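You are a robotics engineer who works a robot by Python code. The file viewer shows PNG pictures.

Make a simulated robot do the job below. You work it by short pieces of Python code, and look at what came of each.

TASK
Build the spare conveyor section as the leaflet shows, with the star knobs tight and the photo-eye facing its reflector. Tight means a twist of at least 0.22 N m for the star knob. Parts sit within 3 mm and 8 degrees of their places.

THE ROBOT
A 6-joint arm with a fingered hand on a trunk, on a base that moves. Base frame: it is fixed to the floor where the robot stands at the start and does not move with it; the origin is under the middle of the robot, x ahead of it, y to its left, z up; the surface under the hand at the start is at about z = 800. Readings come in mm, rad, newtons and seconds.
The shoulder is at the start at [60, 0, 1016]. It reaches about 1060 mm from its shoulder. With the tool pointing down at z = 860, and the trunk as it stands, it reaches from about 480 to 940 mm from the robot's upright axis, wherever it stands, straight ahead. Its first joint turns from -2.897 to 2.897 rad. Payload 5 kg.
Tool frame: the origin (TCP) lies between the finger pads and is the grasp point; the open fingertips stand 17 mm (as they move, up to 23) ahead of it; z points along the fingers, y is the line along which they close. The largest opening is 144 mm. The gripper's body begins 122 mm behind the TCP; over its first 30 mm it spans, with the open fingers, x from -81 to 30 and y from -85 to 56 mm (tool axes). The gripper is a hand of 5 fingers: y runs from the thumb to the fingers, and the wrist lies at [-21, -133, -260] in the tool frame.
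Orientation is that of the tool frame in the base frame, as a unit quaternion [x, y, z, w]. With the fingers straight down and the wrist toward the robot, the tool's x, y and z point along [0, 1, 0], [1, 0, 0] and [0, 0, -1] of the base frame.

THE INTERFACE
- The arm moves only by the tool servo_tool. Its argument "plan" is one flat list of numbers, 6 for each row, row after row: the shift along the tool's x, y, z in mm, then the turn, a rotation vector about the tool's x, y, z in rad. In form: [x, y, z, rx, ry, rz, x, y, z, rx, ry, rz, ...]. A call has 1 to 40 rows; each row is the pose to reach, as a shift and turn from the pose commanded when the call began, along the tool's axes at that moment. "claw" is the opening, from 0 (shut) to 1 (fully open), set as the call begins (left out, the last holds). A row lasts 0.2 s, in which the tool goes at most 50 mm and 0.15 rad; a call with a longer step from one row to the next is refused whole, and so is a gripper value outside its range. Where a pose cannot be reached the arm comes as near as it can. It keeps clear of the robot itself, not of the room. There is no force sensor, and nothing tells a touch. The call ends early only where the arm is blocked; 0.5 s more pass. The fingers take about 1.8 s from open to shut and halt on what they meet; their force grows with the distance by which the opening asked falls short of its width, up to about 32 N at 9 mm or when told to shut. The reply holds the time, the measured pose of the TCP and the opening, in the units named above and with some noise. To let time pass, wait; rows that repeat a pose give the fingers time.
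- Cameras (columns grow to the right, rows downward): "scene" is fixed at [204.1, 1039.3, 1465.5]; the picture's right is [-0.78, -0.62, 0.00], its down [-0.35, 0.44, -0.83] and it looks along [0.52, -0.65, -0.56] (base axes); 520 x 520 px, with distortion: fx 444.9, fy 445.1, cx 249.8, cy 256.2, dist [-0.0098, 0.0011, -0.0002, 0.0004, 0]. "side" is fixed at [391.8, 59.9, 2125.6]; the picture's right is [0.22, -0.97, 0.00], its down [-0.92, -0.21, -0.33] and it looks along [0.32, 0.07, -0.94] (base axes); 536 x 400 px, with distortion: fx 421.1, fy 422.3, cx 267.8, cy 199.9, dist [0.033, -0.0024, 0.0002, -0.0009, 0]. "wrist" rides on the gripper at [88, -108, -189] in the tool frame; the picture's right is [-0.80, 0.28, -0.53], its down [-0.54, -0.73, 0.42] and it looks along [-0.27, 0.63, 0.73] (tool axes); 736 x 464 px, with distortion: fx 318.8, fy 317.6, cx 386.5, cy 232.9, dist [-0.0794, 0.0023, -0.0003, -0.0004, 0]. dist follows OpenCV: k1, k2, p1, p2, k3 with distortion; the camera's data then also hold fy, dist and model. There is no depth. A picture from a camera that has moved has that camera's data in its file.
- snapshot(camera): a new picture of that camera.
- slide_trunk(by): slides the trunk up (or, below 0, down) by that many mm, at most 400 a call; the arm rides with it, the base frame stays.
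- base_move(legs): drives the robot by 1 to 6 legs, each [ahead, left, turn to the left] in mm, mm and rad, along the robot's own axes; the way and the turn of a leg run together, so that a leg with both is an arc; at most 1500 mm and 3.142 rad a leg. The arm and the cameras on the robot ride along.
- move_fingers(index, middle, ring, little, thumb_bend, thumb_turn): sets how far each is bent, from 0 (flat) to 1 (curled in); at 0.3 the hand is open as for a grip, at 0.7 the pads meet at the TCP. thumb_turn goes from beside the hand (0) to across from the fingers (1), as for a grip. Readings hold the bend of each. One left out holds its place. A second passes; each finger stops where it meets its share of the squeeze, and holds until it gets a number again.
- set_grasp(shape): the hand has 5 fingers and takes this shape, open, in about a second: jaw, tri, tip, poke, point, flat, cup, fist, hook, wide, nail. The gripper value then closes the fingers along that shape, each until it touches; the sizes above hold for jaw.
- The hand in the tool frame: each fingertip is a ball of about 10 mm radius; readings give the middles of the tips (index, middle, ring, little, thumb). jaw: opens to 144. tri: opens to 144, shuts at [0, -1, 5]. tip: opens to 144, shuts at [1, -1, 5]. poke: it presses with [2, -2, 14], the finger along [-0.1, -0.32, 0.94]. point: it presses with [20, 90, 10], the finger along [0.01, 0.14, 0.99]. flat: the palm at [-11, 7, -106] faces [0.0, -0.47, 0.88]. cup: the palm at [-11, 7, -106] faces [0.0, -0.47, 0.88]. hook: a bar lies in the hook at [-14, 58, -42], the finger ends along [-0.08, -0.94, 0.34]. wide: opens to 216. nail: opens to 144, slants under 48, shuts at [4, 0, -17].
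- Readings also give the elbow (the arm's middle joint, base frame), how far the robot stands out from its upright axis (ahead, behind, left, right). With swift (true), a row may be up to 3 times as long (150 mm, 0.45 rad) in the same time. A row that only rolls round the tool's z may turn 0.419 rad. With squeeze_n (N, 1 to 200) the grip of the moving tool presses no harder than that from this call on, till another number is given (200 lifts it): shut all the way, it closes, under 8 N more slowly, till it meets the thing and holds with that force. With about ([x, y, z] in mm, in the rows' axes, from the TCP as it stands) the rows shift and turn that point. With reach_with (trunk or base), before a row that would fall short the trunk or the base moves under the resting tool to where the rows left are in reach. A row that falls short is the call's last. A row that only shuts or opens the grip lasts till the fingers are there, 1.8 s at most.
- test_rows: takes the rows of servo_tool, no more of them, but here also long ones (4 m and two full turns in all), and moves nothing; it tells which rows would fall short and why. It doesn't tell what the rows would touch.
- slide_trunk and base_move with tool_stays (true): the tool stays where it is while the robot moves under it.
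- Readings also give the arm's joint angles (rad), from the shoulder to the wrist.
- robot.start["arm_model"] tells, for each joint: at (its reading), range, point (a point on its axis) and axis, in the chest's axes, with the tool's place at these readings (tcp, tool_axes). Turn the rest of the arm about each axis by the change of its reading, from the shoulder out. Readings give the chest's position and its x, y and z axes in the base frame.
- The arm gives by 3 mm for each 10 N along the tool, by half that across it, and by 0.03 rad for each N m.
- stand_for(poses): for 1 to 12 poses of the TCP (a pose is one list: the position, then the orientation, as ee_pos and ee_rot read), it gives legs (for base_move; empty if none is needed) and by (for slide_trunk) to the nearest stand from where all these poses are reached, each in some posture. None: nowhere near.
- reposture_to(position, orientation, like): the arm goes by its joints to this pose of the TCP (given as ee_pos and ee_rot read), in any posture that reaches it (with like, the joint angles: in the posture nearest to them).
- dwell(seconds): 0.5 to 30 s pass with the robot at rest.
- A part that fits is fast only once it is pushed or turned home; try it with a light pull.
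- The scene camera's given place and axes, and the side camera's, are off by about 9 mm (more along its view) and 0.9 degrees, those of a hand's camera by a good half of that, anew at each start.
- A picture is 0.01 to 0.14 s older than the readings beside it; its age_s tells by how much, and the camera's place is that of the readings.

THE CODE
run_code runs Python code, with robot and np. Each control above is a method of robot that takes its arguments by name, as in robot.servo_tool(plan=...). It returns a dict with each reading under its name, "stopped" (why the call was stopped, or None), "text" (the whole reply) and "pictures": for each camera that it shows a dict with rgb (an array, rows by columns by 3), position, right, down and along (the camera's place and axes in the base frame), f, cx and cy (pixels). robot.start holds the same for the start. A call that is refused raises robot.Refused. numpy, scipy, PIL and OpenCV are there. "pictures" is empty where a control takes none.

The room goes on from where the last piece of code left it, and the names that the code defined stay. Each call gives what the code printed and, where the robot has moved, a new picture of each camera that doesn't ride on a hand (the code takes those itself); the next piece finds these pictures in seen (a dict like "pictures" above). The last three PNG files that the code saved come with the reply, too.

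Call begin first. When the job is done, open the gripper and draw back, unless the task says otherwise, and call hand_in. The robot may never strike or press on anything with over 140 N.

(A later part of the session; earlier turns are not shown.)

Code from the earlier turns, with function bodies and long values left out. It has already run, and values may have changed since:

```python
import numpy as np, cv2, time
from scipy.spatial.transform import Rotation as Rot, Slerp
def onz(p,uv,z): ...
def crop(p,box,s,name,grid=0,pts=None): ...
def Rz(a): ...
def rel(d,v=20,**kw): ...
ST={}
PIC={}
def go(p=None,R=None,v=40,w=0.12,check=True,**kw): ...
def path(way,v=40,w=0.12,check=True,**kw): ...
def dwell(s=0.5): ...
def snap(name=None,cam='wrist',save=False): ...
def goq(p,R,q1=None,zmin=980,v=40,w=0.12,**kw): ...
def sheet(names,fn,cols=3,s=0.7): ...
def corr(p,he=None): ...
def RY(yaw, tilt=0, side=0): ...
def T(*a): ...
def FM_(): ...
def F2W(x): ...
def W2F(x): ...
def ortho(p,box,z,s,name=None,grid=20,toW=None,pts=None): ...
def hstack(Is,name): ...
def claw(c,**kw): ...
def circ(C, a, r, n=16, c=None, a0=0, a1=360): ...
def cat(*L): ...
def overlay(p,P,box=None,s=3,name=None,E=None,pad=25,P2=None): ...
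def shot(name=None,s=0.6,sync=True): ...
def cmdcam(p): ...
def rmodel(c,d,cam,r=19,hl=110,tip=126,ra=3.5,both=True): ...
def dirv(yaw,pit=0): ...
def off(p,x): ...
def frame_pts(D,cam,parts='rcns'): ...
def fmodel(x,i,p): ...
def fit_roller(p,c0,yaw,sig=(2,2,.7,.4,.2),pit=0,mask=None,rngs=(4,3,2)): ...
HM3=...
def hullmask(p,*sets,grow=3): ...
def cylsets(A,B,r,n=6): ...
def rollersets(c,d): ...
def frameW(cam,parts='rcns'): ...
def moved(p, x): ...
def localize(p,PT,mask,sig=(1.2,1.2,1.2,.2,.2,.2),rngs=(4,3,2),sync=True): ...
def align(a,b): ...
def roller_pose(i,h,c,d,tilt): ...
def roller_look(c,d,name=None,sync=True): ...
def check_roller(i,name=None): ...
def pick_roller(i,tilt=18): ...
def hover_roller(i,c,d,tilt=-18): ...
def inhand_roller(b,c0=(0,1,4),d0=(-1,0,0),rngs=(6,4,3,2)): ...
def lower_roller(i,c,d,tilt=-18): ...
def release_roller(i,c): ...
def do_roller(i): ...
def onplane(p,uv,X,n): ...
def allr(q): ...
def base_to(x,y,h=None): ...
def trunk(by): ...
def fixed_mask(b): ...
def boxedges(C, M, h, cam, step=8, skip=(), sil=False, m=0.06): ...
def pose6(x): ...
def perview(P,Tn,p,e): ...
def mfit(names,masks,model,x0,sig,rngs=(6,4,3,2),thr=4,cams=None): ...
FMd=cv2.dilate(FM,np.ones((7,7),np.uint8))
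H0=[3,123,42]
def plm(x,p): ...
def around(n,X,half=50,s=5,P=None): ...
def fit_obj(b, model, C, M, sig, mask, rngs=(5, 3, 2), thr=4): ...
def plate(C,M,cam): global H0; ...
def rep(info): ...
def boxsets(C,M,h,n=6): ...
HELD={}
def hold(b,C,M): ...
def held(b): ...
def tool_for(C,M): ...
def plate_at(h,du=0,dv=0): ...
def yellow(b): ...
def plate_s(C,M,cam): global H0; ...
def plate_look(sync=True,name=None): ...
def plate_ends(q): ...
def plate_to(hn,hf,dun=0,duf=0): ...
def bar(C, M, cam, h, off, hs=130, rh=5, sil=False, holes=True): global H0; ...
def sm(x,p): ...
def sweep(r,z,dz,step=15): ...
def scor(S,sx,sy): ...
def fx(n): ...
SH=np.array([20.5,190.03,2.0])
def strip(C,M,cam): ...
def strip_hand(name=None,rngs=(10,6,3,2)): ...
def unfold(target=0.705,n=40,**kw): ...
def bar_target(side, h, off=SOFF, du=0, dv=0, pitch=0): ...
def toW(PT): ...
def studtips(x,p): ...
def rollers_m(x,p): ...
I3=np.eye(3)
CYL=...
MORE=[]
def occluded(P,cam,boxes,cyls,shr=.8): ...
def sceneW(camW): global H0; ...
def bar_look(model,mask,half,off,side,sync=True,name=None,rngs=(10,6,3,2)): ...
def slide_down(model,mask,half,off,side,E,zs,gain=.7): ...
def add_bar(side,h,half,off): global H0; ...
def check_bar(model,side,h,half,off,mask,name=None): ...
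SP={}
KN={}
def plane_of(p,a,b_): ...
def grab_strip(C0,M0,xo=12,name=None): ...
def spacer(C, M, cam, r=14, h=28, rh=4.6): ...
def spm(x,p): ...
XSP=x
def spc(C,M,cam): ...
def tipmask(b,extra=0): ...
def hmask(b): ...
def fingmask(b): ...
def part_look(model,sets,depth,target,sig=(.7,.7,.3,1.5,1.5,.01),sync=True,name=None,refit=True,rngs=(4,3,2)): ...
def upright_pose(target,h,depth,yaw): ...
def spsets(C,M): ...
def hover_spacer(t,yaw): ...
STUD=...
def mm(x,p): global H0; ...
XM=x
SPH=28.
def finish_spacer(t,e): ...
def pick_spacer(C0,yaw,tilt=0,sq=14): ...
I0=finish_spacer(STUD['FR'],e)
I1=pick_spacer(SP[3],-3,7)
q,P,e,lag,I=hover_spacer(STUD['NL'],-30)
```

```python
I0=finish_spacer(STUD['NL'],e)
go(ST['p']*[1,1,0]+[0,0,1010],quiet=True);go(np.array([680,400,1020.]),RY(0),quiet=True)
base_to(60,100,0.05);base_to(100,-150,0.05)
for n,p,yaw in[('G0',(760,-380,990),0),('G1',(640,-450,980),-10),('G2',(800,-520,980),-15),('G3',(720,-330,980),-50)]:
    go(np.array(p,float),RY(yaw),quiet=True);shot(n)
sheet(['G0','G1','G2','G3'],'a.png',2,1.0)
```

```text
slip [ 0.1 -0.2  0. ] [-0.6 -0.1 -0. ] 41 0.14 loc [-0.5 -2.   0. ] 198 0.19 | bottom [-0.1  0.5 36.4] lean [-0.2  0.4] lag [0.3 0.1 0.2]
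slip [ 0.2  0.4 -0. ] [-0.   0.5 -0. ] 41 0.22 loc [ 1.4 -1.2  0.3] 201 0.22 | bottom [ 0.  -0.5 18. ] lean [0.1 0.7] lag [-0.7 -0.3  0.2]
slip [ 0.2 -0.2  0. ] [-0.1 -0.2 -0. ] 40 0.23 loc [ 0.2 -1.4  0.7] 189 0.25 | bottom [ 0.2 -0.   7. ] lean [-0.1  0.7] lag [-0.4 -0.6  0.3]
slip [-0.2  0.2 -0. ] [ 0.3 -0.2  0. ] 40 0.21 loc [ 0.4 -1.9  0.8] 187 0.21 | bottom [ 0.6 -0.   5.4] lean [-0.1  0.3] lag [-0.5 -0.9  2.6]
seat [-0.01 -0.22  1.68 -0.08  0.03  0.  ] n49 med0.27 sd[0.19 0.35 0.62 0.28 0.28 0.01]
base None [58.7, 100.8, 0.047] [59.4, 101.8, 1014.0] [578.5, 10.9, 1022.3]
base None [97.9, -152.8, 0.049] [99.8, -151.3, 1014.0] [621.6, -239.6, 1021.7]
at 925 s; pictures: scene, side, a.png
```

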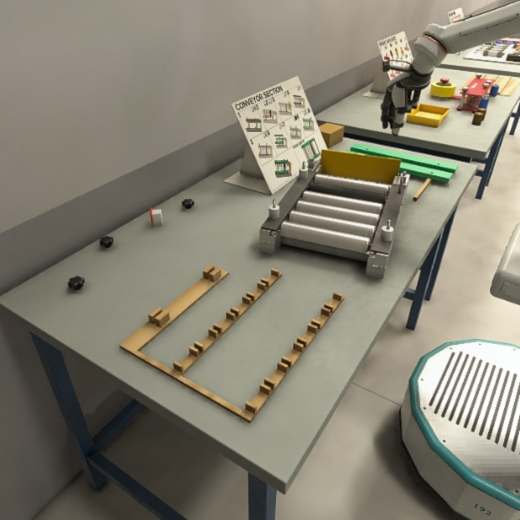

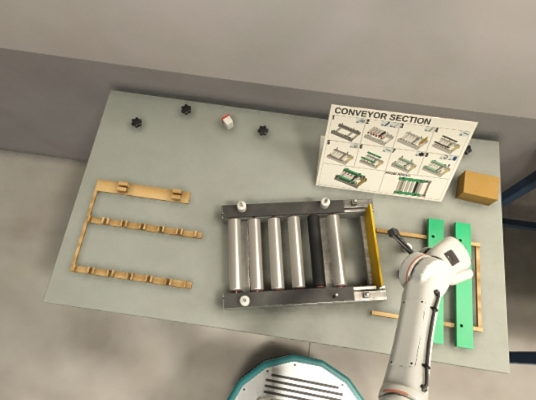

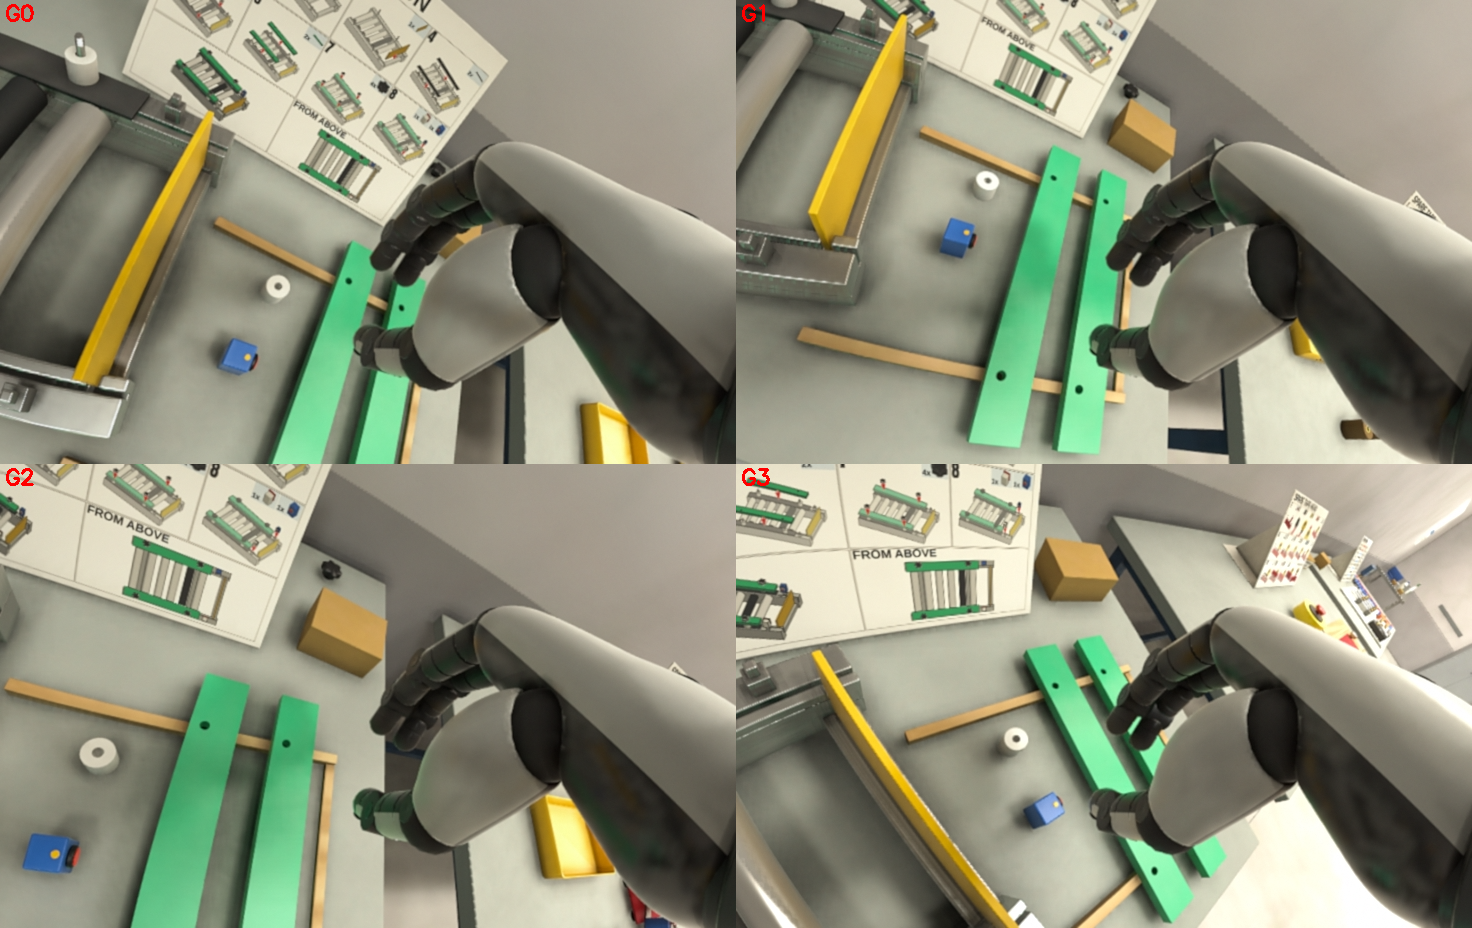

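```python
SP[4],e=T('G0',(278,286),'G1',(252,181),'G2',(99,288),'G3',(280,275));print('sp4',SP[4],e)
EY,e=T('G0',(247,357),'G1',(232,232),'G2',(55,390),'G3',(318,344));print('eye led',EY,e)
KN[4],e=T('G1',(396,89),'G2',(332,103),'C2',(221,425));print('kn4',KN[4],e)
h1f,e=T('G0',(348,281),'G1',(317,178),'G2',(205,261),'G3',(319,221));print(h1f,e)
h1n,e=T('G1',(265,376),'G3',(418,407));print(h1n,e)
h2f,e=T('G0',(402,308),'G1',(370,201),'G2',(286,280),'G3',(367,208));print(h2f,e)
h2n=onz(corr(PIC['G1']),np.array([343,389.5]),h2f[2]);print(h2n)
print('box',T('G1',(398,98),'G2',(325,125),'G3',(303,73)),T('G1',(440,132),'G2',(386,160),'G3',(366,78)),T('G1',(383,122),'G2',(309,160),'G3',(320,103)))
def G2W(x): return np.array([x[1],-x[0],x[2]],float)
hstack([ortho(corr(PIC[n]),(280,540,560,960),h2f[2],2.7,toW=G2W) for n in['G1','G2']],'a.png')
```

```text
sp4 [ 796.091 -320.927  824.763] [1.16, 0.65, 1.88, 0.81]
eye led [ 710.62  -327.341  840.189] [0.89, 2.71, 2.35, 3.52]
kn4 [1190.967 -480.619  817.189] [0.79, 1.07, 1.52]
[ 848.57  -394.551  827.321] [1.0, 0.82, 1.61, 0.72]
[ 588.016 -413.898  828.898] [0.34, 0.27]
[ 853.534 -479.021  829.822] [0.16, 0.98, 1.54, 0.65]
[ 594.966 -498.596  829.822]
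box (array([1106.656, -474.521,  843.748]), [3.92, 2.97, 2.88]) (array([1081.371, -577.974,  859.624]), [1.13, 3.07, 3.97]) (array([1026.053, -465.056,  845.637]), [2.35, 4.25, 5.17])
at 925 s; pictures: a.png
```

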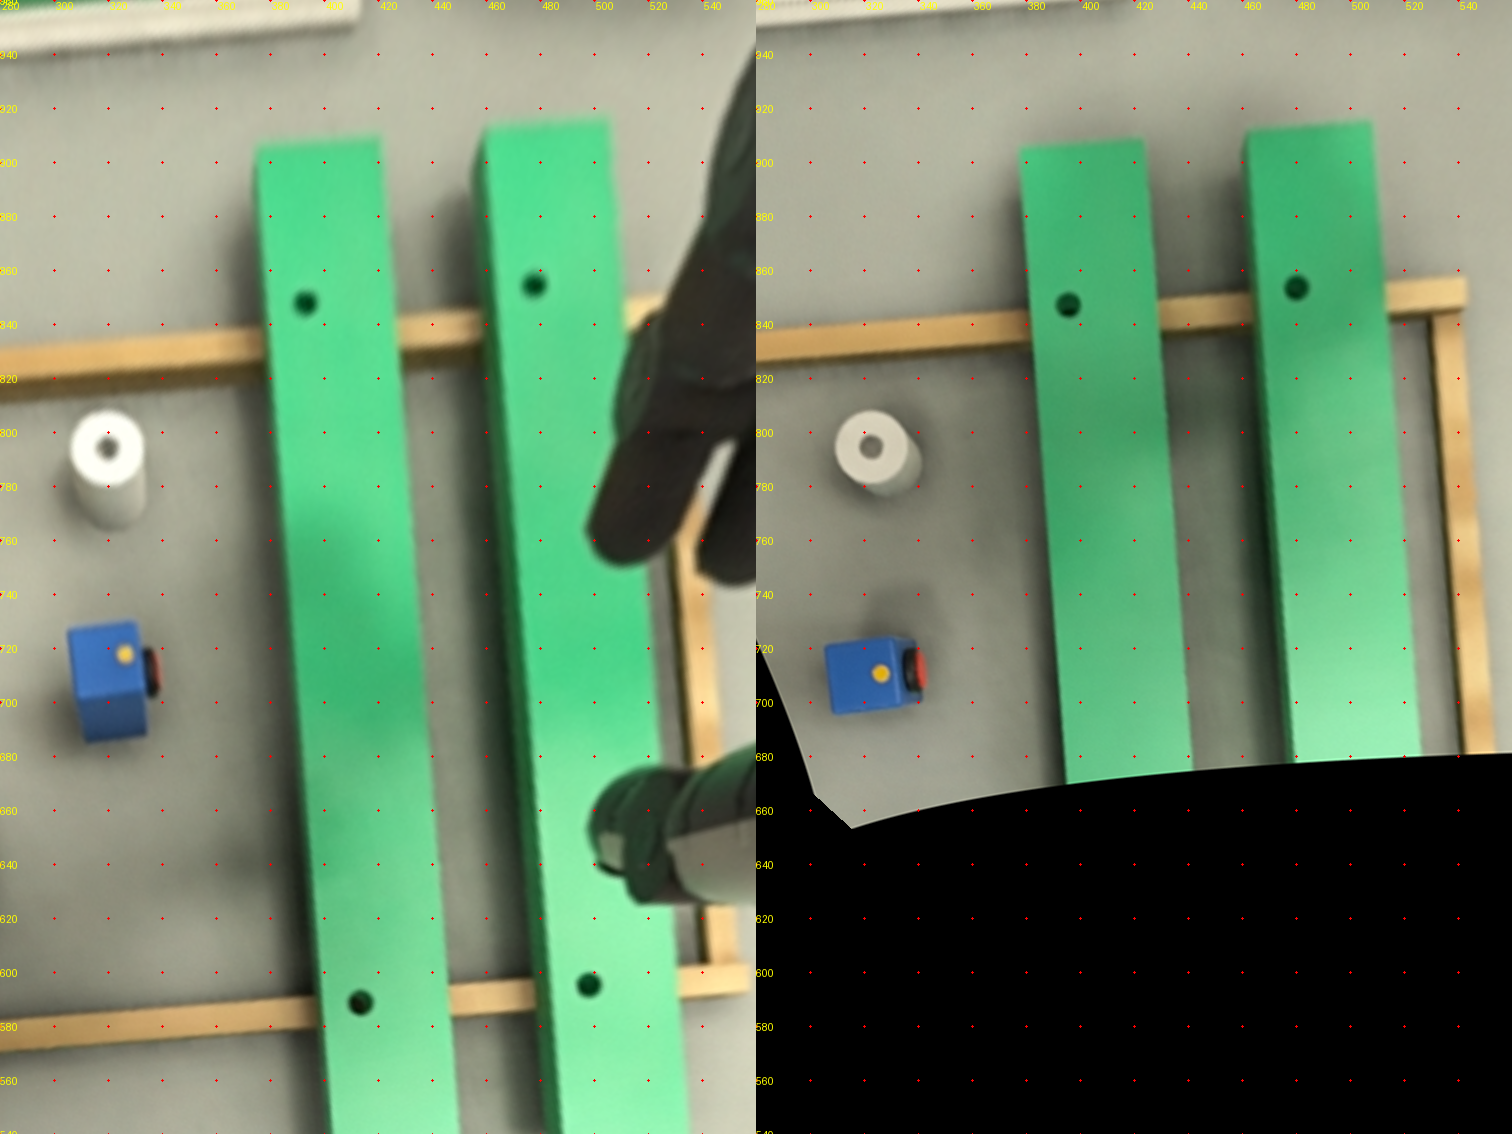

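```python
SP[4]=np.array([795,-320.8,827.3])
claw(0.27);go(SP[4]+[0,0,130],RY(-85),quiet=True)
I1=pick_spacer(SP[4],-85)
go(ST['p']*[1,1,0]+[0,0,1000],quiet=True)
p,R=upright_pose(STUD['NR'],100,SPH,-20);go(p*[1,1,0]+[0,0,1000],R,quiet=True)
q,P,e,lag,I=hover_spacer(STUD['NR'],-20);hstack([I1,around(q,F2W(np.r_[STUD['NR'],56]),55,6,P)],'a.png')
```

```text
[ 796.436 -321.22   827.136] [ 1.44 -0.42 -0.16 -0.01  0.01 -0.  ] n39 med0.14 sd[0.24 0.37 0.66 0.19 0.19 0.01]
[ 795.352 -320.182  827.182] [-1.08  1.04  0.05  0.03  0.02  0.  ] n42 med0.21 sd[0.23 0.32 0.47 0.2  0.19 0.01]
16.7 [[12.6, 17.7, 5.4], [-13.1, 19.0, 5.8], [-35.8, -8.7, -90.9], [-51.6, -8.5, -98.9], [-0.1, -19.5, 3.4]]
[-0.114  1.103 -9.231] [-0.95 -0.04  0.01  0.   -0.73  0.  ] n33 med0.14 sd[0.32 0.49 0.65 0.83 0.65 0.01]
[-0.878  1.552 -9.325] [-0.05   0.02  -0.999] [-0.72 -0.52  0.1   1.43 -2.31  0.  ] n41 med0.15 sd[0.27 0.38 0.53 0.9  0.79 0.01]
slip [ 0.3 -0.2  0. ] [-0.3 -0.4 -0. ] 36 0.12 loc [-0.1 -1.2  0.7] 270 0.2 | bottom [ 1.4 -0.  67.6] lean [-0.4 -1.1] lag [0. 0. 0.]
slip [ 0. -0. -0.] [-0.   0.1 -0. ] 36 0.12 loc [0.3 0.6 0.6] 267 0.21 | bottom [-0.   0.8 58.2] lean [0.1 0.1] lag [0. 0. 0.]
slip [ 0. -0. -0.] [-0.2  0.1  0. ] 35 0.1 loc [ 0.2 -1.4 -0.2] 268 0.23 | bottom [-0.1  0.1 58.9] lean [-0.2 -0. ] lag [0. 0. 0.]
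slip [ 0.  -0.1 -0. ] [ 0.1 -0.2 -0. ] 35 0.11 loc [-1.1  0.2 -0.3] 260 0.2 | bottom [-0.5 -0.5 51. ] lean [ 0. -0.] lag [-0.6  0.3  0. ]
at 949 s; pictures: scene, side, a.png
```

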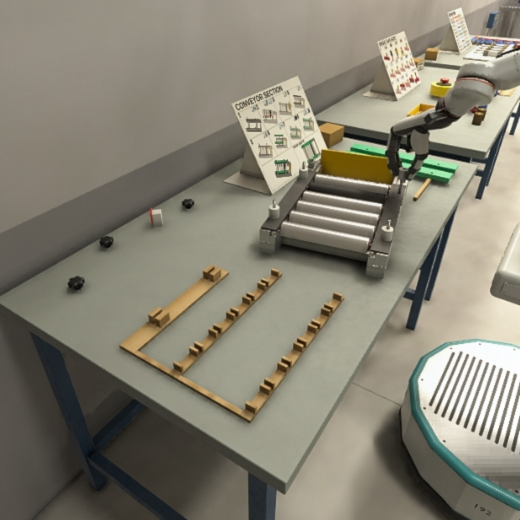

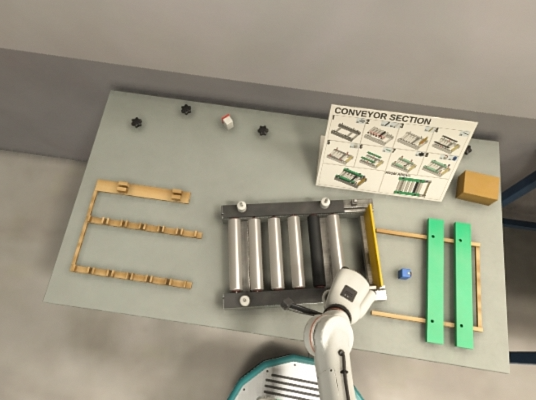

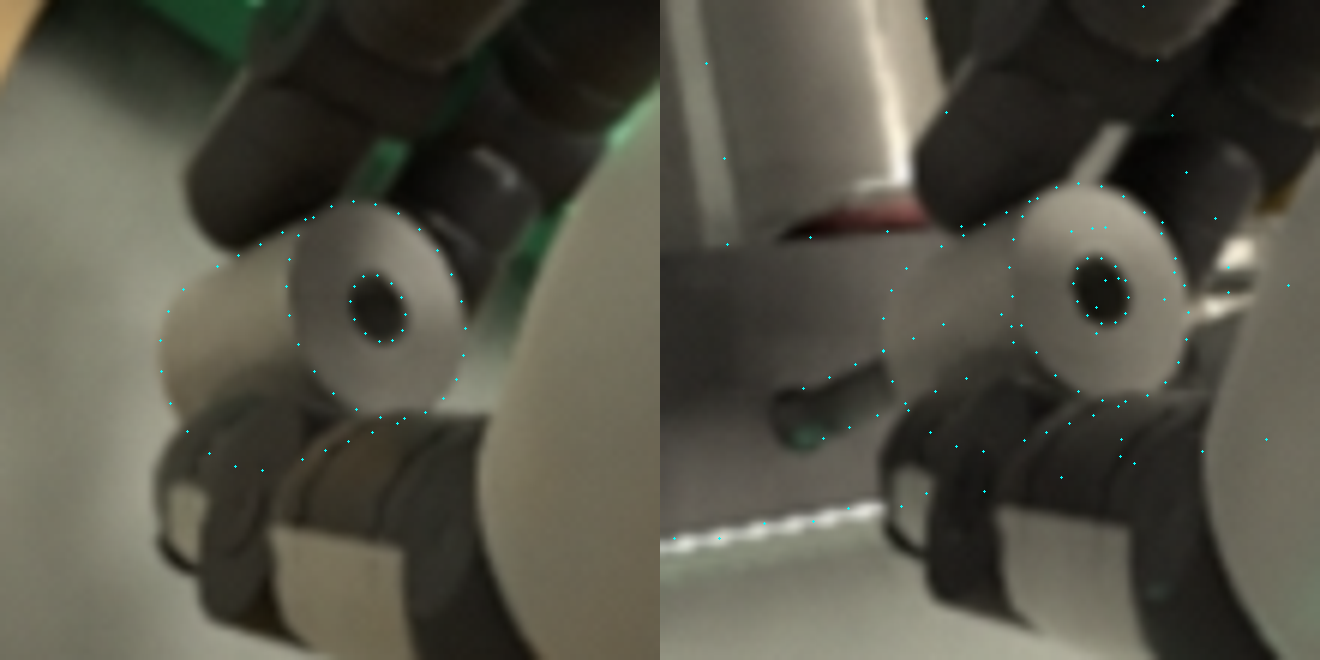

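```python
I0=finish_spacer(STUD['NR'],e)
BH0=[23,190,8]
def gm(x,p):
    return cat(*[bar(np.array([x[k],x[k+1],x[6]]),Rz(x[k+2]),p['position'],x[7:10],x[10],x[11],x[12],holes=False) for k in(0,3)],*[circ(np.array([x[k],x[k+1],x[6]])+Rz(x[k+2])@[x[10],s*x[11],0],[0,0,1],x[12],12,p['position']) for k in(0,3) for s in(1,-1)])
c1=(h1f+h1n)/2-Rz(94.3)[:,0]*8.7;c2=(h2f+h2n)/2-Rz(94.3)[:,0]*8.7
x,info=mfit(['G0','G1','G2','G3','C6','C12'],[HM3]*4+[FMd]*2,gm,np.r_[c1[:2],94.3,c2[:2],94.3,829,23,190,8,8.7,129.8,4.4],[2,2,.5,2,2,.5,2,1,2,2,1,1,.5],rngs=(4,3,2));XG=x
hstack([I0,overlay(info['vs'][3],info['P'][3],(270,160,490,380),3)],'a.png')
```

```text
slip [ 0.3 -0.5  0.1] [-0.4  0.8 -0. ] 38 0.18 loc [ 0.7 -0.1  0.9] 245 0.21 | bottom [-0.4  0.  36.1] lean [-0.8  0.2] lag [-0.   0.4  0.2]
slip [-0.3  0.1 -0.1] [-0.1 -1.   0. ] 35 0.25 loc [-0.4 -0.5  1.1] 227 0.23 | bottom [-0.1  0.1 18.1] lean [-0.1 -0.5] lag [-0.2  0.3  0.2]
slip [ 0.1 -0.  -0. ] [-0.1  0.3  0. ] 34 0.17 loc [ 0.  -0.7  1.2] 221 0.23 | bottom [-0.  -0.3  7.6] lean [-0.3 -0.3] lag [-0.5  0.1  0.8]
slip [-0.4  0.6 -0.1] [ 0.1  0.3 -0. ] 34 0.26 loc [ 0.3 -0.1  0.5] 220 0.26 | bottom [0.6 0.2 4.8] lean [-0.5 -0.3] lag [-0.4  0.2  2.5]
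seat [-0.58 -0.34  0.6  -0.07  0.02  0.  ] n51 med0.29 sd[0.21 0.33 0.65 0.28 0.29 0.01]
[ 718.76 -413.39   94.43  725.35 -498.02   94.43  829.7    23.56  189.38    7.65    9.3   129.88    4.13] 1019 0.13 [0.49 0.51 0.06 0.51 0.66 0.06 0.97 0.07 0.45 0.1  0.1  0.31 0.06]
at 960 s; pictures: scene, side, a.png
```

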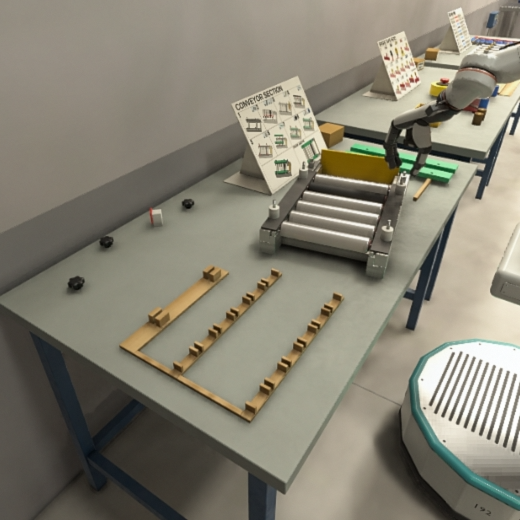

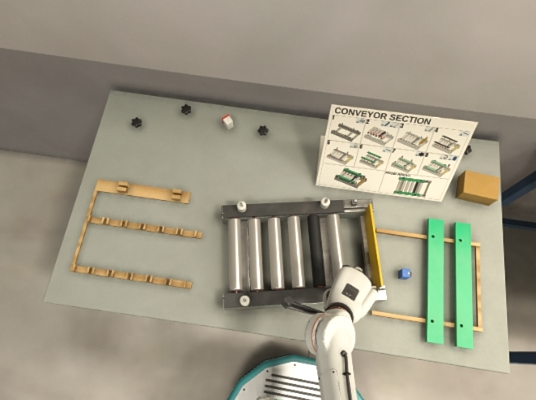

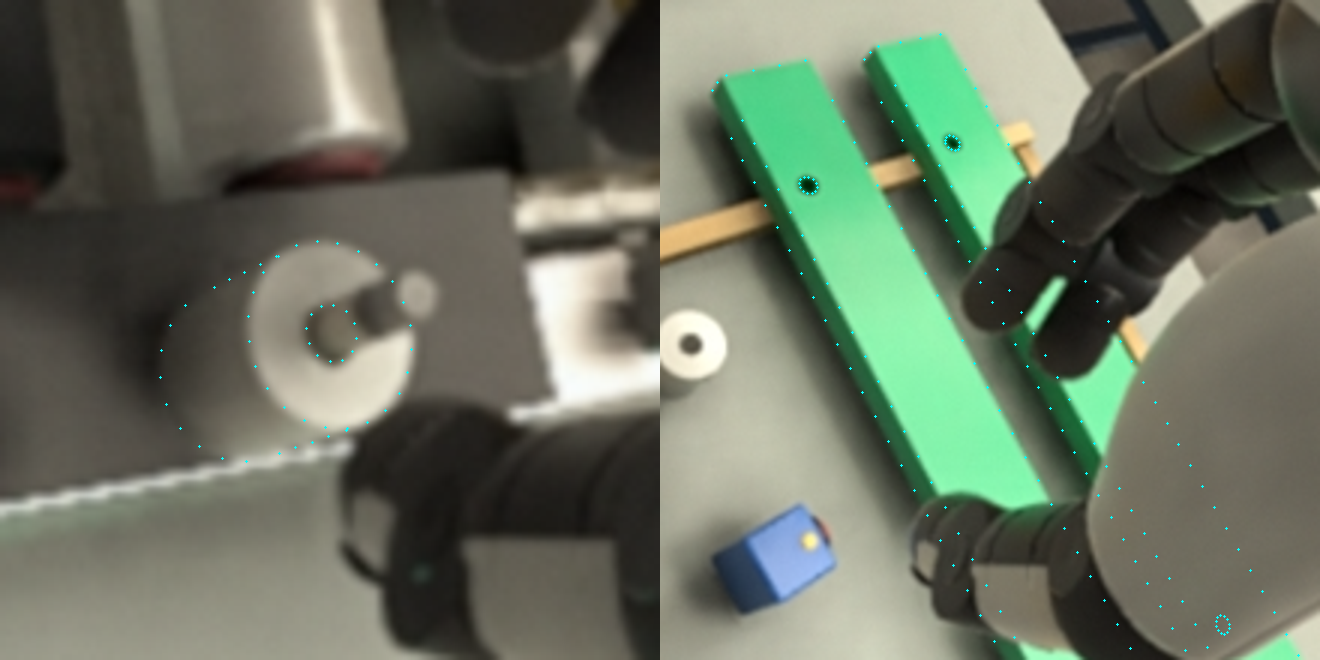

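```python
GH=XG[7:10].copy();GOFF=float(XG[10])
def guide(C,M,cam):
    global BH0;BH0=GH
    return cat(bar(C,M,cam,GH,GOFF,holes=False),*[circ(C+M@[GOFF,s*129.8,0],M[:,2],4.13,12,cam) for s in(1,-1)])
def pick_guide(k,yaw):
    C0=np.r_[XG[k:k+2],XG[6]];M0=Rz(XG[k+2]);R=RY(yaw);T0=np.array([0,0,-2.8])
    go(C0-R@T0+[0,0,45],R,v=20,quiet=True);b=shot();m=hmask(b)|fingmask(b)
    C,M,i1=fit_obj(b,guide,C0,M0,[3,3,.7,.1,.1,.5],m);print(C,rep(i1))
    go(C-R@T0+[0,0,15],R,v=10,quiet=True);b=shot();C,M,i1=fit_obj(b,guide,C,M,[2,2,.7,.1,.1,.5],m);print(C,rep(i1))
    go(C-R@T0,R,v=5);claw(0,squeeze_n=24);r=dwell(.8);print(r['width'],r['fingertips'])
    b=shot(sync=False);C,M,i1=fit_obj(b,guide,C,M,[2,2,.7,1,1,1],hmask(b)|fingmask(b));hold(b,C,M);print(HELD['c'],rep(i1))
    for dz in(10,25):
        rel([0,0,dz],v=6,quiet=True)
        b=shot('gh',sync=False);C,M,i1=fit_obj(b,guide,*held(b),[2,2,1.5,3,3,3],hmask(b)|fingmask(b),rngs=(10,6,3,2));hold(b,C,M);print(HELD['c'],rep(i1))
    return overlay(b,i1['P'],(60,80,620,450),2)
go(ST['p']*[1,1,0]+[0,0,1000],quiet=True);claw(0.40)
go(np.array([719,-413,990.]),RY(-85.6),quiet=True)
pick_guide(0,-85.6).save('a.png')
```

```text
[ 719.525 -413.166  829.337] [ 0.16 -0.78 -0.36 -0.02 -0.02  0.01] n96 med0.17 sd[0.12 0.21 0.25 0.09 0.1  0.05]
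[ 719.044 -414.204  829.352] [-1.    0.56  0.02 -0.01 -0.02  0.02] n99 med0.13 sd[0.11 0.21 0.18 0.08 0.1  0.05]
at [ 720.5 -413.   830.3] err [1.5 1.2 3.7] [-0.3 -0.1  0.1] w 56.3 q [ 0.3   0.47  0.    1.76 -1.12  1.02  1.52] t 969.8
42.1 [[12.6, 30.6, 5.9], [-11.8, 30.9, 5.2], [-35.5, -6.2, -92.9], [-51.1, -8.6, -100.5], [-0.3, -31.2, 3.7]]
[ 0.168 -0.748 -3.517] [ 2.21  0.91  0.52 -0.21 -0.46  0.13] n97 med0.14 sd[0.12 0.26 0.2  0.15 0.31 0.08]
[ 0.124 -0.747 -3.466] [-0.    0.04 -0.05  0.67 -0.28  0.21] n97 med0.11 sd[0.12 0.25 0.2  0.13 0.32 0.07]
[ 0.369 -0.548 -3.307] [-0.2  -0.25 -0.15  0.17  0.41 -0.08] n97 med0.14 sd[0.12 0.28 0.2  0.14 0.33 0.08]
at 976 s; pictures: scene, side, a.png
```

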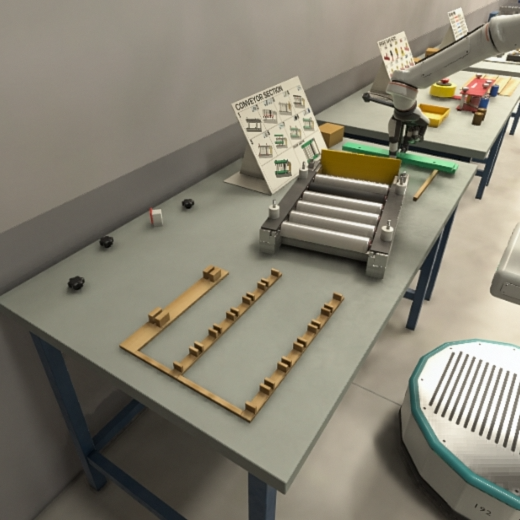

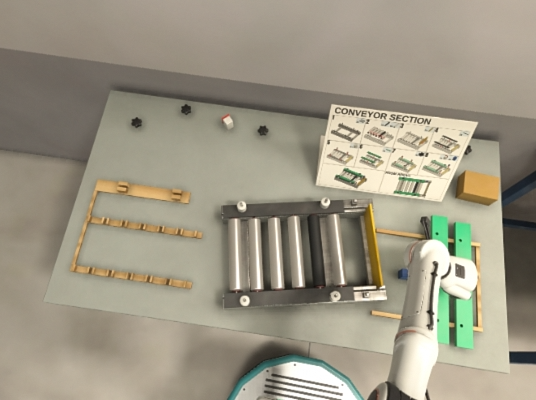

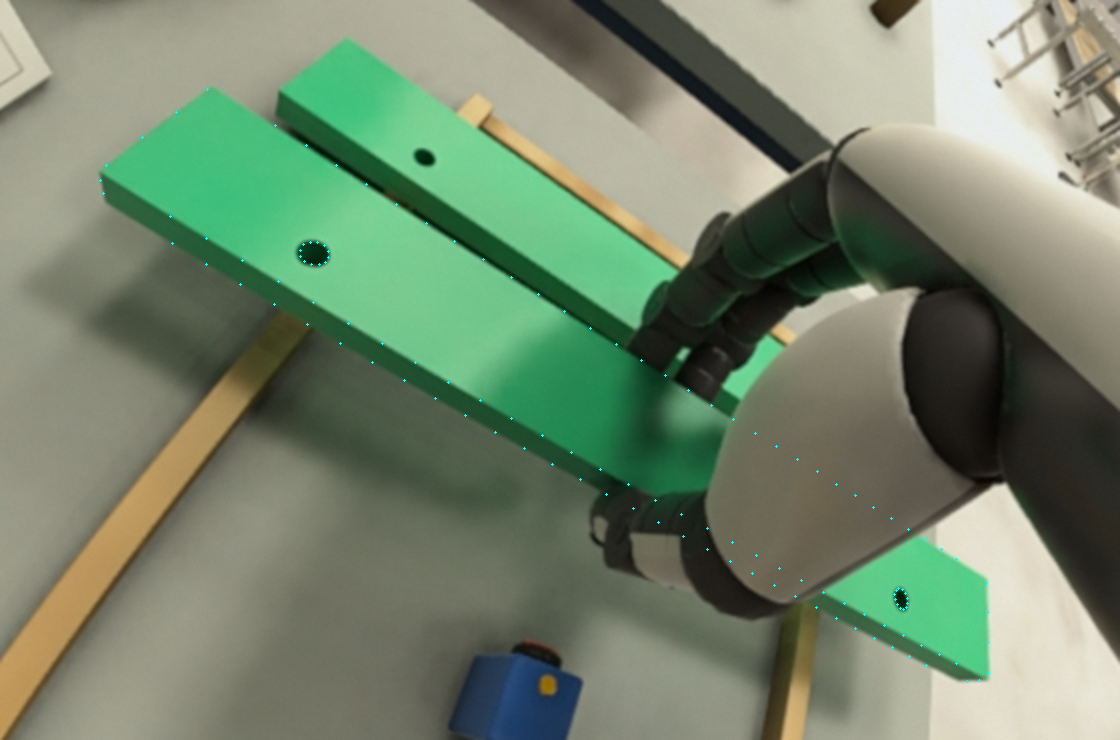

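```python
def guide_look(side,sync=True,name=None):
    return bar_look(guide,HMG,GH,GOFF,side,sync,name)
b=snap();HMG=hmask(corr(b))|fingmask(corr(b))
def hover_guide(side):
    go(*tool_for(*bar_target(side,82,GOFF)),v=8,w=.02,quiet=True);q,P,E=guide_look(side)
    for it in range(6):
        go(*tool_for(*bar_target(side,74,GOFF)),v=3,w=.01,quiet=True);q,P,E=guide_look(side)
        if max(np.linalg.norm(e[:2]) for e in E)<.65:break
    go(*tool_for(*bar_target(side,66,GOFF)),v=1.5,w=.01,quiet=True);q,P,E=guide_look(side,sync=False)
    return q,P,E
b=shot();pT,RT=tool_for(*bar_target(-1,105,GOFF))
path([(ST['p']*[1,1,0]+[0,0,975],None),(np.array([660,-230,978.]),RY(-40)),(pT,RT)],v=20,w=.045)
q,P,E=hover_guide(-1);overlay(q,P,(0,40,640,464),2.2,'a.png')
```

```text
at [560.3  13.8 973.3] err [1.5 1.  2.1] [-0.1 -0.1 -0.2] w 40.5 q [-0.3  -0.39  0.    2.37 -0.24  0.6  -0.  ] t 987.5
slip [ 1.1 -0.7  0.3] [ 0.6  0.6 -0.1] 93 0.15 loc [ 0.3 -0.   0.7 -0.1  0.   0.1] 185 0.18 
  hole err (cam side, other) [ 1.3 -0.2 70.1] [ 1.1  1.6 66. ] lag [0. 0. 0.]
slip [0.1 0.  0. ] [ 0.1  0.  -0. ] 93 0.15 loc [ 0.3 -0.2 -0.1  0.1  0.1  0.1] 176 0.18 
  hole err (cam side, other) [-0.1  0.9 56.9] [-0.4  0.2 56.8] lag [0. 0. 0.]
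slip [-0.6  0.  -0.1] [ 0.1 -0.1 -0.3] 92 0.15 loc [ 0.2 -0.9 -0.3  0.   0.   0.1] 179 0.19 
  hole err (cam side, other) [ 0.3 -0.9 58.3] [ 0.  -0.1 59. ] lag [0. 0. 0.]
slip [-0.  0.  0.] [-0. -0.  0.] 92 0.15 loc [-1.  -0.1 -0.4  0.1 -0.   0.1] 179 0.16 
  hole err (cam side, other) [ 0.   0.1 58.8] [-0.2  0.7 58.3] lag [0. 0. 0.]
slip [0. 0. 0.] [ 0.  0. -0.] 92 0.15 loc [-0.5 -1.2  0.6 -0.   0.   0.1] 177 0.17 
  hole err (cam side, other) [ 0.6 -0.6 59.4] [ 0.3  0.  58.5] lag [0. 0. 0.]
slip [ 0. -0.  0.] [ 0. -0.  0.] 92 0.16 loc [-0.4 -0.6  0.1  0.1  0.   0.1] 174 0.18 
  hole err (cam side, other) [-0.1  0.8 58.2] [-0.3 -0.9 59.2] lag [0. 0. 0.]
slip [-0.6  0.3  0.1] [-0.5 -0.5  2.2] 87 0.18 loc [-0.5  0.2 -0.4  0.1  0.   0. ] 179 0.2 
  hole err (cam side, other) [ 1.6  4.8 56.9] [ 1.5 -4.4 60. ] lag [0. 0. 0.]
slip [ 0.4 -0.1  0.2] [-0.   0.2 -0.3] 92 0.18 loc [-0.7 -0.9  0.5  0.   0.1  0.1] 176 0.19 
  hole err (cam side, other) [-1.  -0.7 49.9] [-1.3  0.1 50.5] lag [-0.4  0.6 -0.2]
at 999 s; pictures: scene, side, a.png
```

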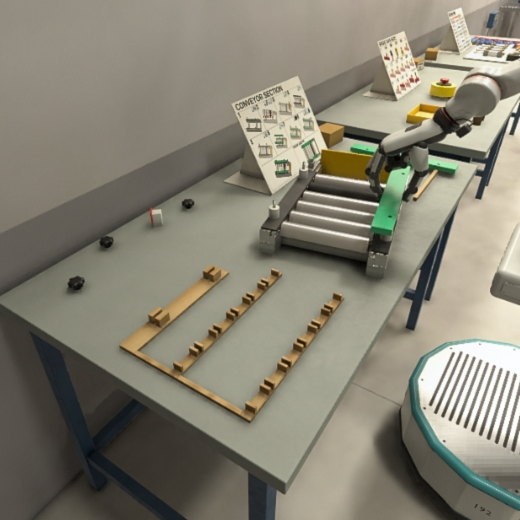

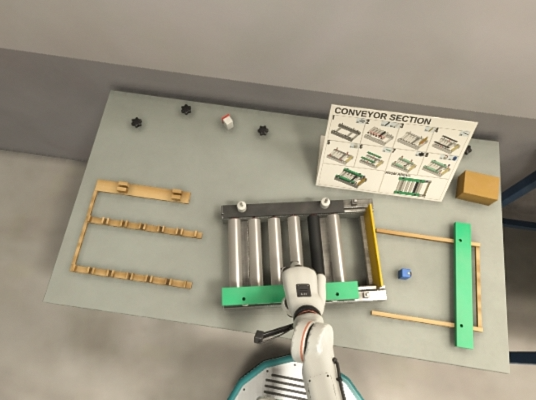

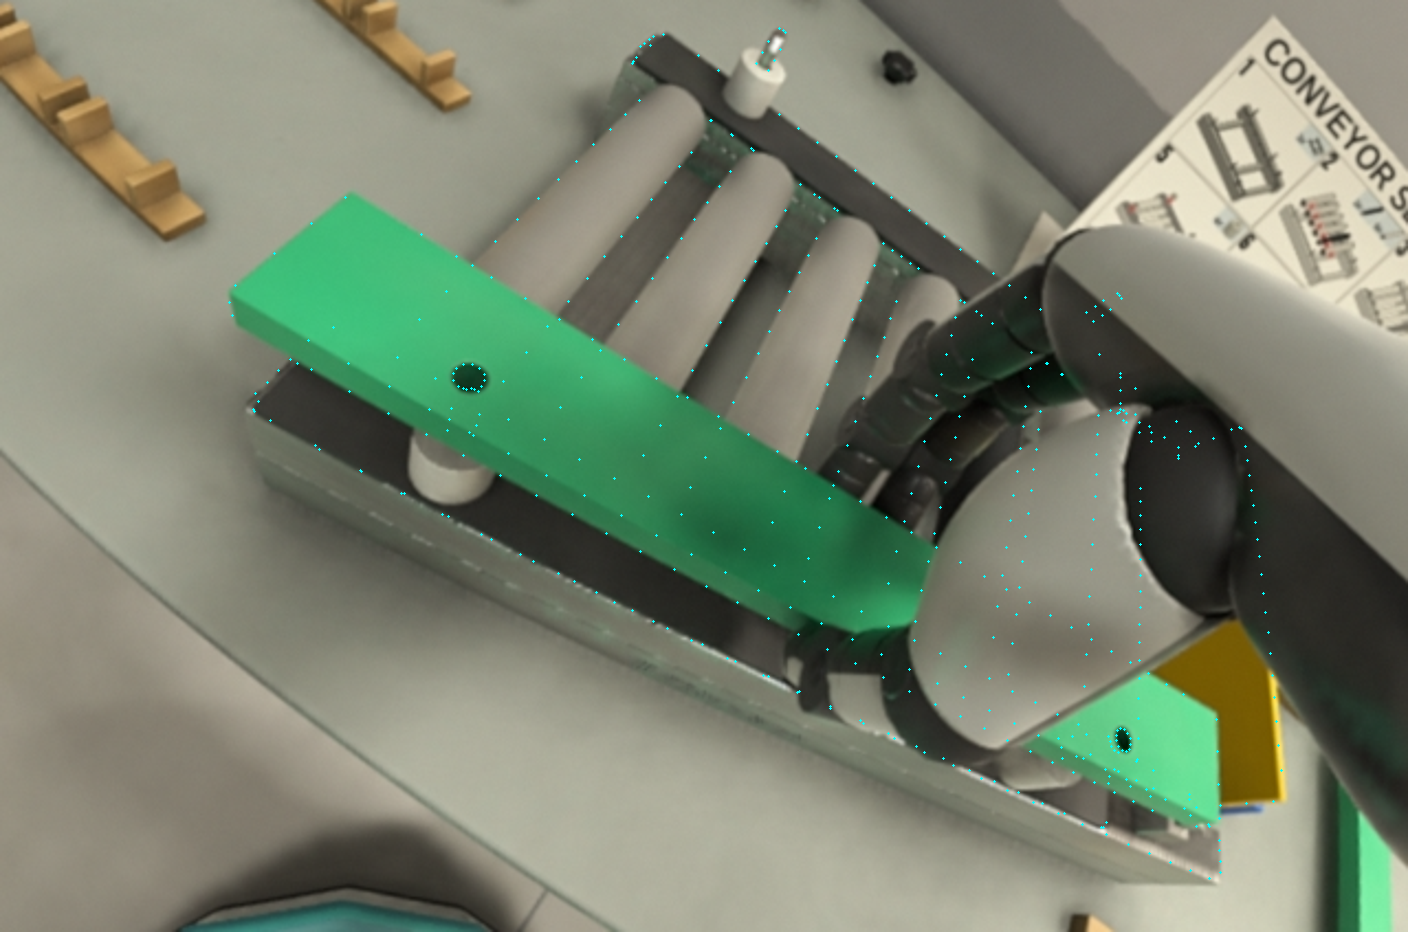

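```python
def finish_guide(side,E):
    q,P,E=slide_down(guide,HMG,GH,GOFF,side,E,[43,36,31],gain=.5)
    if max(E[0][2],E[1][2])>35.5: raise RuntimeError('not down')
    claw(0.42,squeeze_n=200);dwell();rel([0,0,25],v=8,quiet=True);rel([0,0,40],v=15,quiet=True)
    b=corr(snap());q,P=check_bar(guide,side,48,GH,GOFF,hmask(b)|fingmask(b));return overlay(q,P,(0,40,640,464),2)
finish_guide(-1,E).save('b.png')
```

```text
slip [ 0.1 -0.2 -0.2] [-0.1 -0.3 -0.1] 91 0.19 loc [-0.7  0.   0.4  0.1 -0.   0.1] 173 0.17 
  hole err (cam side, other) [-0.8 -1.5 46. ] [-1.1  0.  45.8] lag [-0.8  0.7  2.4]
slip [-0.1 -0.4 -1.3] [ 0.2 -1.   0.1] 89 0.18 loc [ 0.6 -0.6 -0.9  0.1  0.1  0. ] 173 0.16 
  hole err (cam side, other) [-0.8 -1.4 46.2] [-1.1  0.  45.5] lag [-0.7  1.4 10.8]
CHECK
Traceback (most recent call last):
  File "code98", line 7, in <module>
    finish_guide(-1,E).save('b.png')
    ~~~~~~~~~~~~^^^^^^
  File "code98", line 4, in finish_guide
    if max(E[0][2],E[1][2])>35.5: raise RuntimeError('not down')
                                  ^^^^^^^^^^^^^^^^^^^^^^^^^^^^^^
RuntimeError: not down
at 1002 s; pictures: scene, side
```

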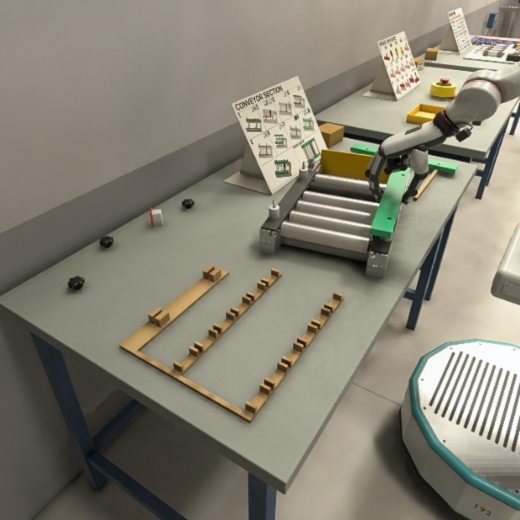

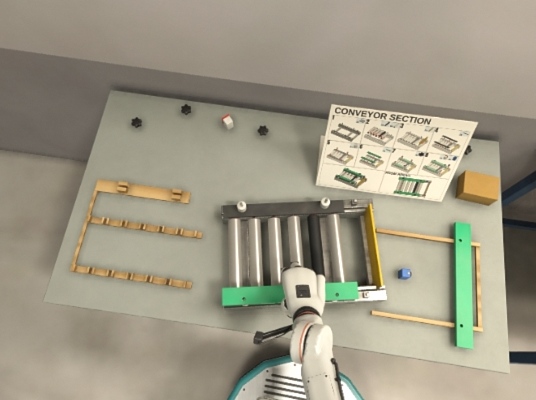

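```python
import inspect
rel([0,0,11],v=30)
print(ST['p'], ST['r']['ee_pos'])
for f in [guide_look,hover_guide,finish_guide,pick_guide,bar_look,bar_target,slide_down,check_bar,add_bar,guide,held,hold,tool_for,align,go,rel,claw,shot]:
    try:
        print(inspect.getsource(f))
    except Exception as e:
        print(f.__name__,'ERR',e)
```

```text
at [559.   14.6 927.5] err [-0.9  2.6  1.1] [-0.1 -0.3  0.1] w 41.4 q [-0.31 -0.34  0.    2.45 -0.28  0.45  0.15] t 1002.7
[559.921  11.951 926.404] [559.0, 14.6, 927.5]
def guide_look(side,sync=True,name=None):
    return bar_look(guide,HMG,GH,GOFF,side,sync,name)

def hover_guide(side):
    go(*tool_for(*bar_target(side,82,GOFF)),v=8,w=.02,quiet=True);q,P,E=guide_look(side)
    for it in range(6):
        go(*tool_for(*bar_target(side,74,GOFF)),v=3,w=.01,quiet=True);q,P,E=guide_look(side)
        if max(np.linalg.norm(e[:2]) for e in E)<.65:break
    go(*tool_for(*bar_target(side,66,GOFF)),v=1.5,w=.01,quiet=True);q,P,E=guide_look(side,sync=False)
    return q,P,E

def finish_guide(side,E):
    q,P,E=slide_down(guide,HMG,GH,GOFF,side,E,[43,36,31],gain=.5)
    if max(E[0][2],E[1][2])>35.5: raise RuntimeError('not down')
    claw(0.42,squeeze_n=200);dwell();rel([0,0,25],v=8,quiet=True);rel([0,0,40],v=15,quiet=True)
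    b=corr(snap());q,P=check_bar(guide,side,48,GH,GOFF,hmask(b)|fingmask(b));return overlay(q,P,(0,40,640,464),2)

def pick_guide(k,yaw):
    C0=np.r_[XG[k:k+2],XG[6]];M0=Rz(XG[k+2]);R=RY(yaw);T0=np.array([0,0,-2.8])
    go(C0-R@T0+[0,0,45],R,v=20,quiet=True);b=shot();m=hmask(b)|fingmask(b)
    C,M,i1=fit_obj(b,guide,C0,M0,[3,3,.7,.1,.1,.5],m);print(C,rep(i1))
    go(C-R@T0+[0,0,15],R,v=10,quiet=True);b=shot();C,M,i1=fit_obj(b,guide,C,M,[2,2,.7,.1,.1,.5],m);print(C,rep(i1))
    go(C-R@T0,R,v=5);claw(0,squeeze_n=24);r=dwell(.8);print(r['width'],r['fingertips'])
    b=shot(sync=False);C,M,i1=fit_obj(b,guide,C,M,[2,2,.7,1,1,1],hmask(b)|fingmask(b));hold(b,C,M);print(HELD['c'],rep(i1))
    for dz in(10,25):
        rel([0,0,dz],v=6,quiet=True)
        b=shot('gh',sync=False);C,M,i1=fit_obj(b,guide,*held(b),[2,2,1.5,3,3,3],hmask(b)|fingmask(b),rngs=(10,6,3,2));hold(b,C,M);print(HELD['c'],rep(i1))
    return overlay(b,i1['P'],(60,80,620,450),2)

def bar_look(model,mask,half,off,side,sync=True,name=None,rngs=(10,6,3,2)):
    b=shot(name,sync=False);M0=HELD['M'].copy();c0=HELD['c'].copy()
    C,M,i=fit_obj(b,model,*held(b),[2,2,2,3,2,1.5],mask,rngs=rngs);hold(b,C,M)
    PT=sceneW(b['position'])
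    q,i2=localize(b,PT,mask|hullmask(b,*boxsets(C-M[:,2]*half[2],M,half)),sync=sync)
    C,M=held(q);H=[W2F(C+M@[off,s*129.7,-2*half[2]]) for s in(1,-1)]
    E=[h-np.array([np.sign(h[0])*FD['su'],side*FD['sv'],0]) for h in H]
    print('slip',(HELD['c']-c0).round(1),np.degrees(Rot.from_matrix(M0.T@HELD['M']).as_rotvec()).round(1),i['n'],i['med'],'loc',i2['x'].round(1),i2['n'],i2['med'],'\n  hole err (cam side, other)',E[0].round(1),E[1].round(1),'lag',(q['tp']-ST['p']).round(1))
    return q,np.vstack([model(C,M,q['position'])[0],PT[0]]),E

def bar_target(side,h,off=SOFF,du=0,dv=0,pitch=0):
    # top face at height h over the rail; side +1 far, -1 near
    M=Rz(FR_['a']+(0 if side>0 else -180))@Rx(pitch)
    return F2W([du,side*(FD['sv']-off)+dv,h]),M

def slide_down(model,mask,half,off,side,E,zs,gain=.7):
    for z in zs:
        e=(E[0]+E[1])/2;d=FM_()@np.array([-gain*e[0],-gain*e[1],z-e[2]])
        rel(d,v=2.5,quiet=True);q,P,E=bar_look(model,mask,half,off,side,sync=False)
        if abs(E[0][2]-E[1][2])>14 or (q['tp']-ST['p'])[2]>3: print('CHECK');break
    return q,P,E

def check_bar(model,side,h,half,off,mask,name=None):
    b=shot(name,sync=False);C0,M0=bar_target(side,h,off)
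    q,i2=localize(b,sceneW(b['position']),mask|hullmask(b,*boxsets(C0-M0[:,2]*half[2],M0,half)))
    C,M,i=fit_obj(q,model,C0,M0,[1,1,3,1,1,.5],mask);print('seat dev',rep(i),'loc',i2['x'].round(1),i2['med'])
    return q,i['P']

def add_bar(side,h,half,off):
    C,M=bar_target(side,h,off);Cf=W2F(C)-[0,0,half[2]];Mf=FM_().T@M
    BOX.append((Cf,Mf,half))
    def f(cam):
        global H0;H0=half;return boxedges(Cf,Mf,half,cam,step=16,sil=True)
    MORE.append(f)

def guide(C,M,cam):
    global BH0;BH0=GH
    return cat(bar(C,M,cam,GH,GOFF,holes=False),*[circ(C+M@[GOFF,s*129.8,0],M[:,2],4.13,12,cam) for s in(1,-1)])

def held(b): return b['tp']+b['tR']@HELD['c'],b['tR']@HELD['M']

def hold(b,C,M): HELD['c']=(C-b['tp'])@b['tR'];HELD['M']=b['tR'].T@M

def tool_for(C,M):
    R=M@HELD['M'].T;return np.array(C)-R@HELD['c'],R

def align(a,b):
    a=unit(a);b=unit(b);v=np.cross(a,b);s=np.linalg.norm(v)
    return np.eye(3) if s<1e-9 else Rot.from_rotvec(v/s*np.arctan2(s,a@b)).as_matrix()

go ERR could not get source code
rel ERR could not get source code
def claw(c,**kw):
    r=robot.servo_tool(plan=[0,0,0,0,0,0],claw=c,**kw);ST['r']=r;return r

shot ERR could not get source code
at 1003 s; pictures: scene, side
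```

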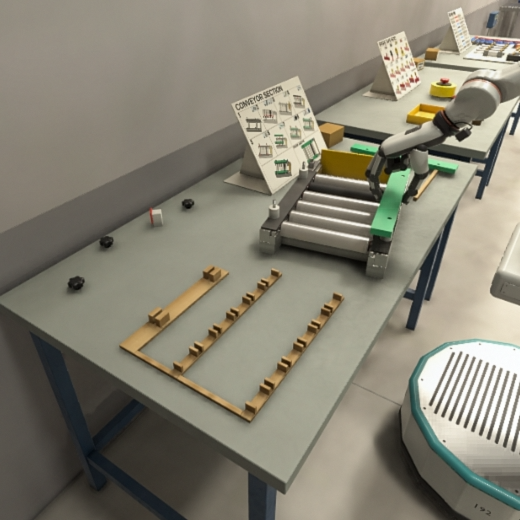

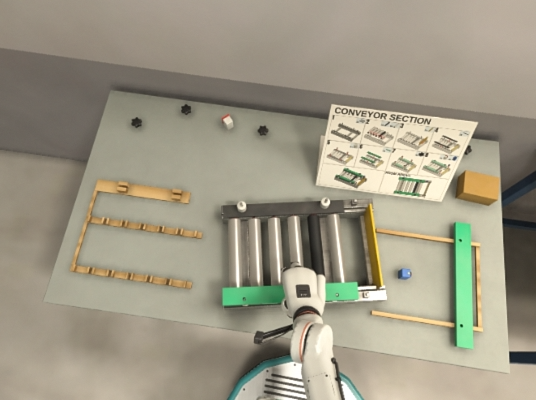

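```python
import glob,os
q,P,E=guide_look(-1,sync=False)
C,M=held(q);Ct,Mt=bar_target(-1,48,GOFF)
print('rot err (deg, in guide axes)',np.degrees(Rot.from_matrix(Mt.T@M).as_rotvec()).round(2), W2F(C))
print(GH,GOFF,HELD)
from PIL import Image
im=overlay(q,P,(0,0,736,464),2)
print(type(im))
```

```text
slip [-0.1  0.3  1.1] [-0.4  0.5  0.1] 92 0.19 loc [-0.  -0.1  0.5  0.  -0.   0.1] 173 0.16 
  hole err (cam side, other) [ 0.1 -0.5 44.6] [-0.1  0.1 45.7] lag [-0.4  0.5  0.3]
rot err (deg, in guide axes) [-0.24 -0.27 -0.14] [   0.109 -132.415   60.394]
[ 23.557 189.38    7.646] 9.29832861585736 {'c': array([ 0.71 , -1.309, -3.175]), 'M': array([[-0.03 , -1.   ,  0.008],
       [-0.999,  0.03 ,  0.019],
       [-0.02 , -0.008, -1.   ]])}
<class 'PIL.Image.Image'>
at 1003 s; pictures: scene, side
```

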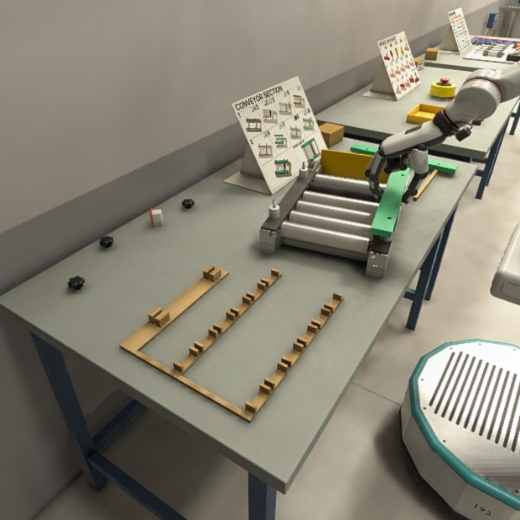

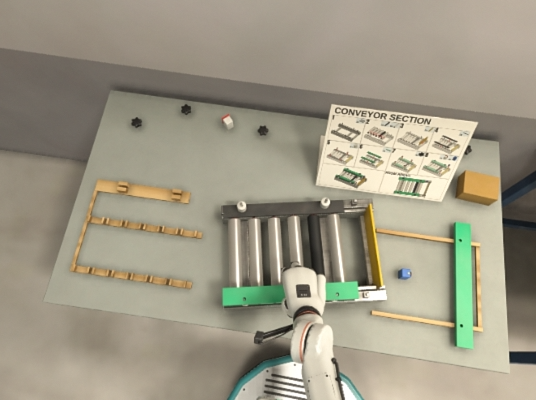

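```python
im.save('a.png')
crop(q,(0,40,736,464),2,'b.png')
s=snap(cam='scene');crop(s,(330,130,460,290),6,'c.png')
print(ST['r']['fingertips'],ST['r']['width'])
```

```text
[[12.1, 30.3, 5.2], [-12.1, 31.0, 5.3], [-36.1, -5.9, -92.8], [-51.1, -8.6, -100.5], [-1.0, -31.7, 4.1]] 41.4
at 1003 s; pictures: a.png, b.png, c.png
```

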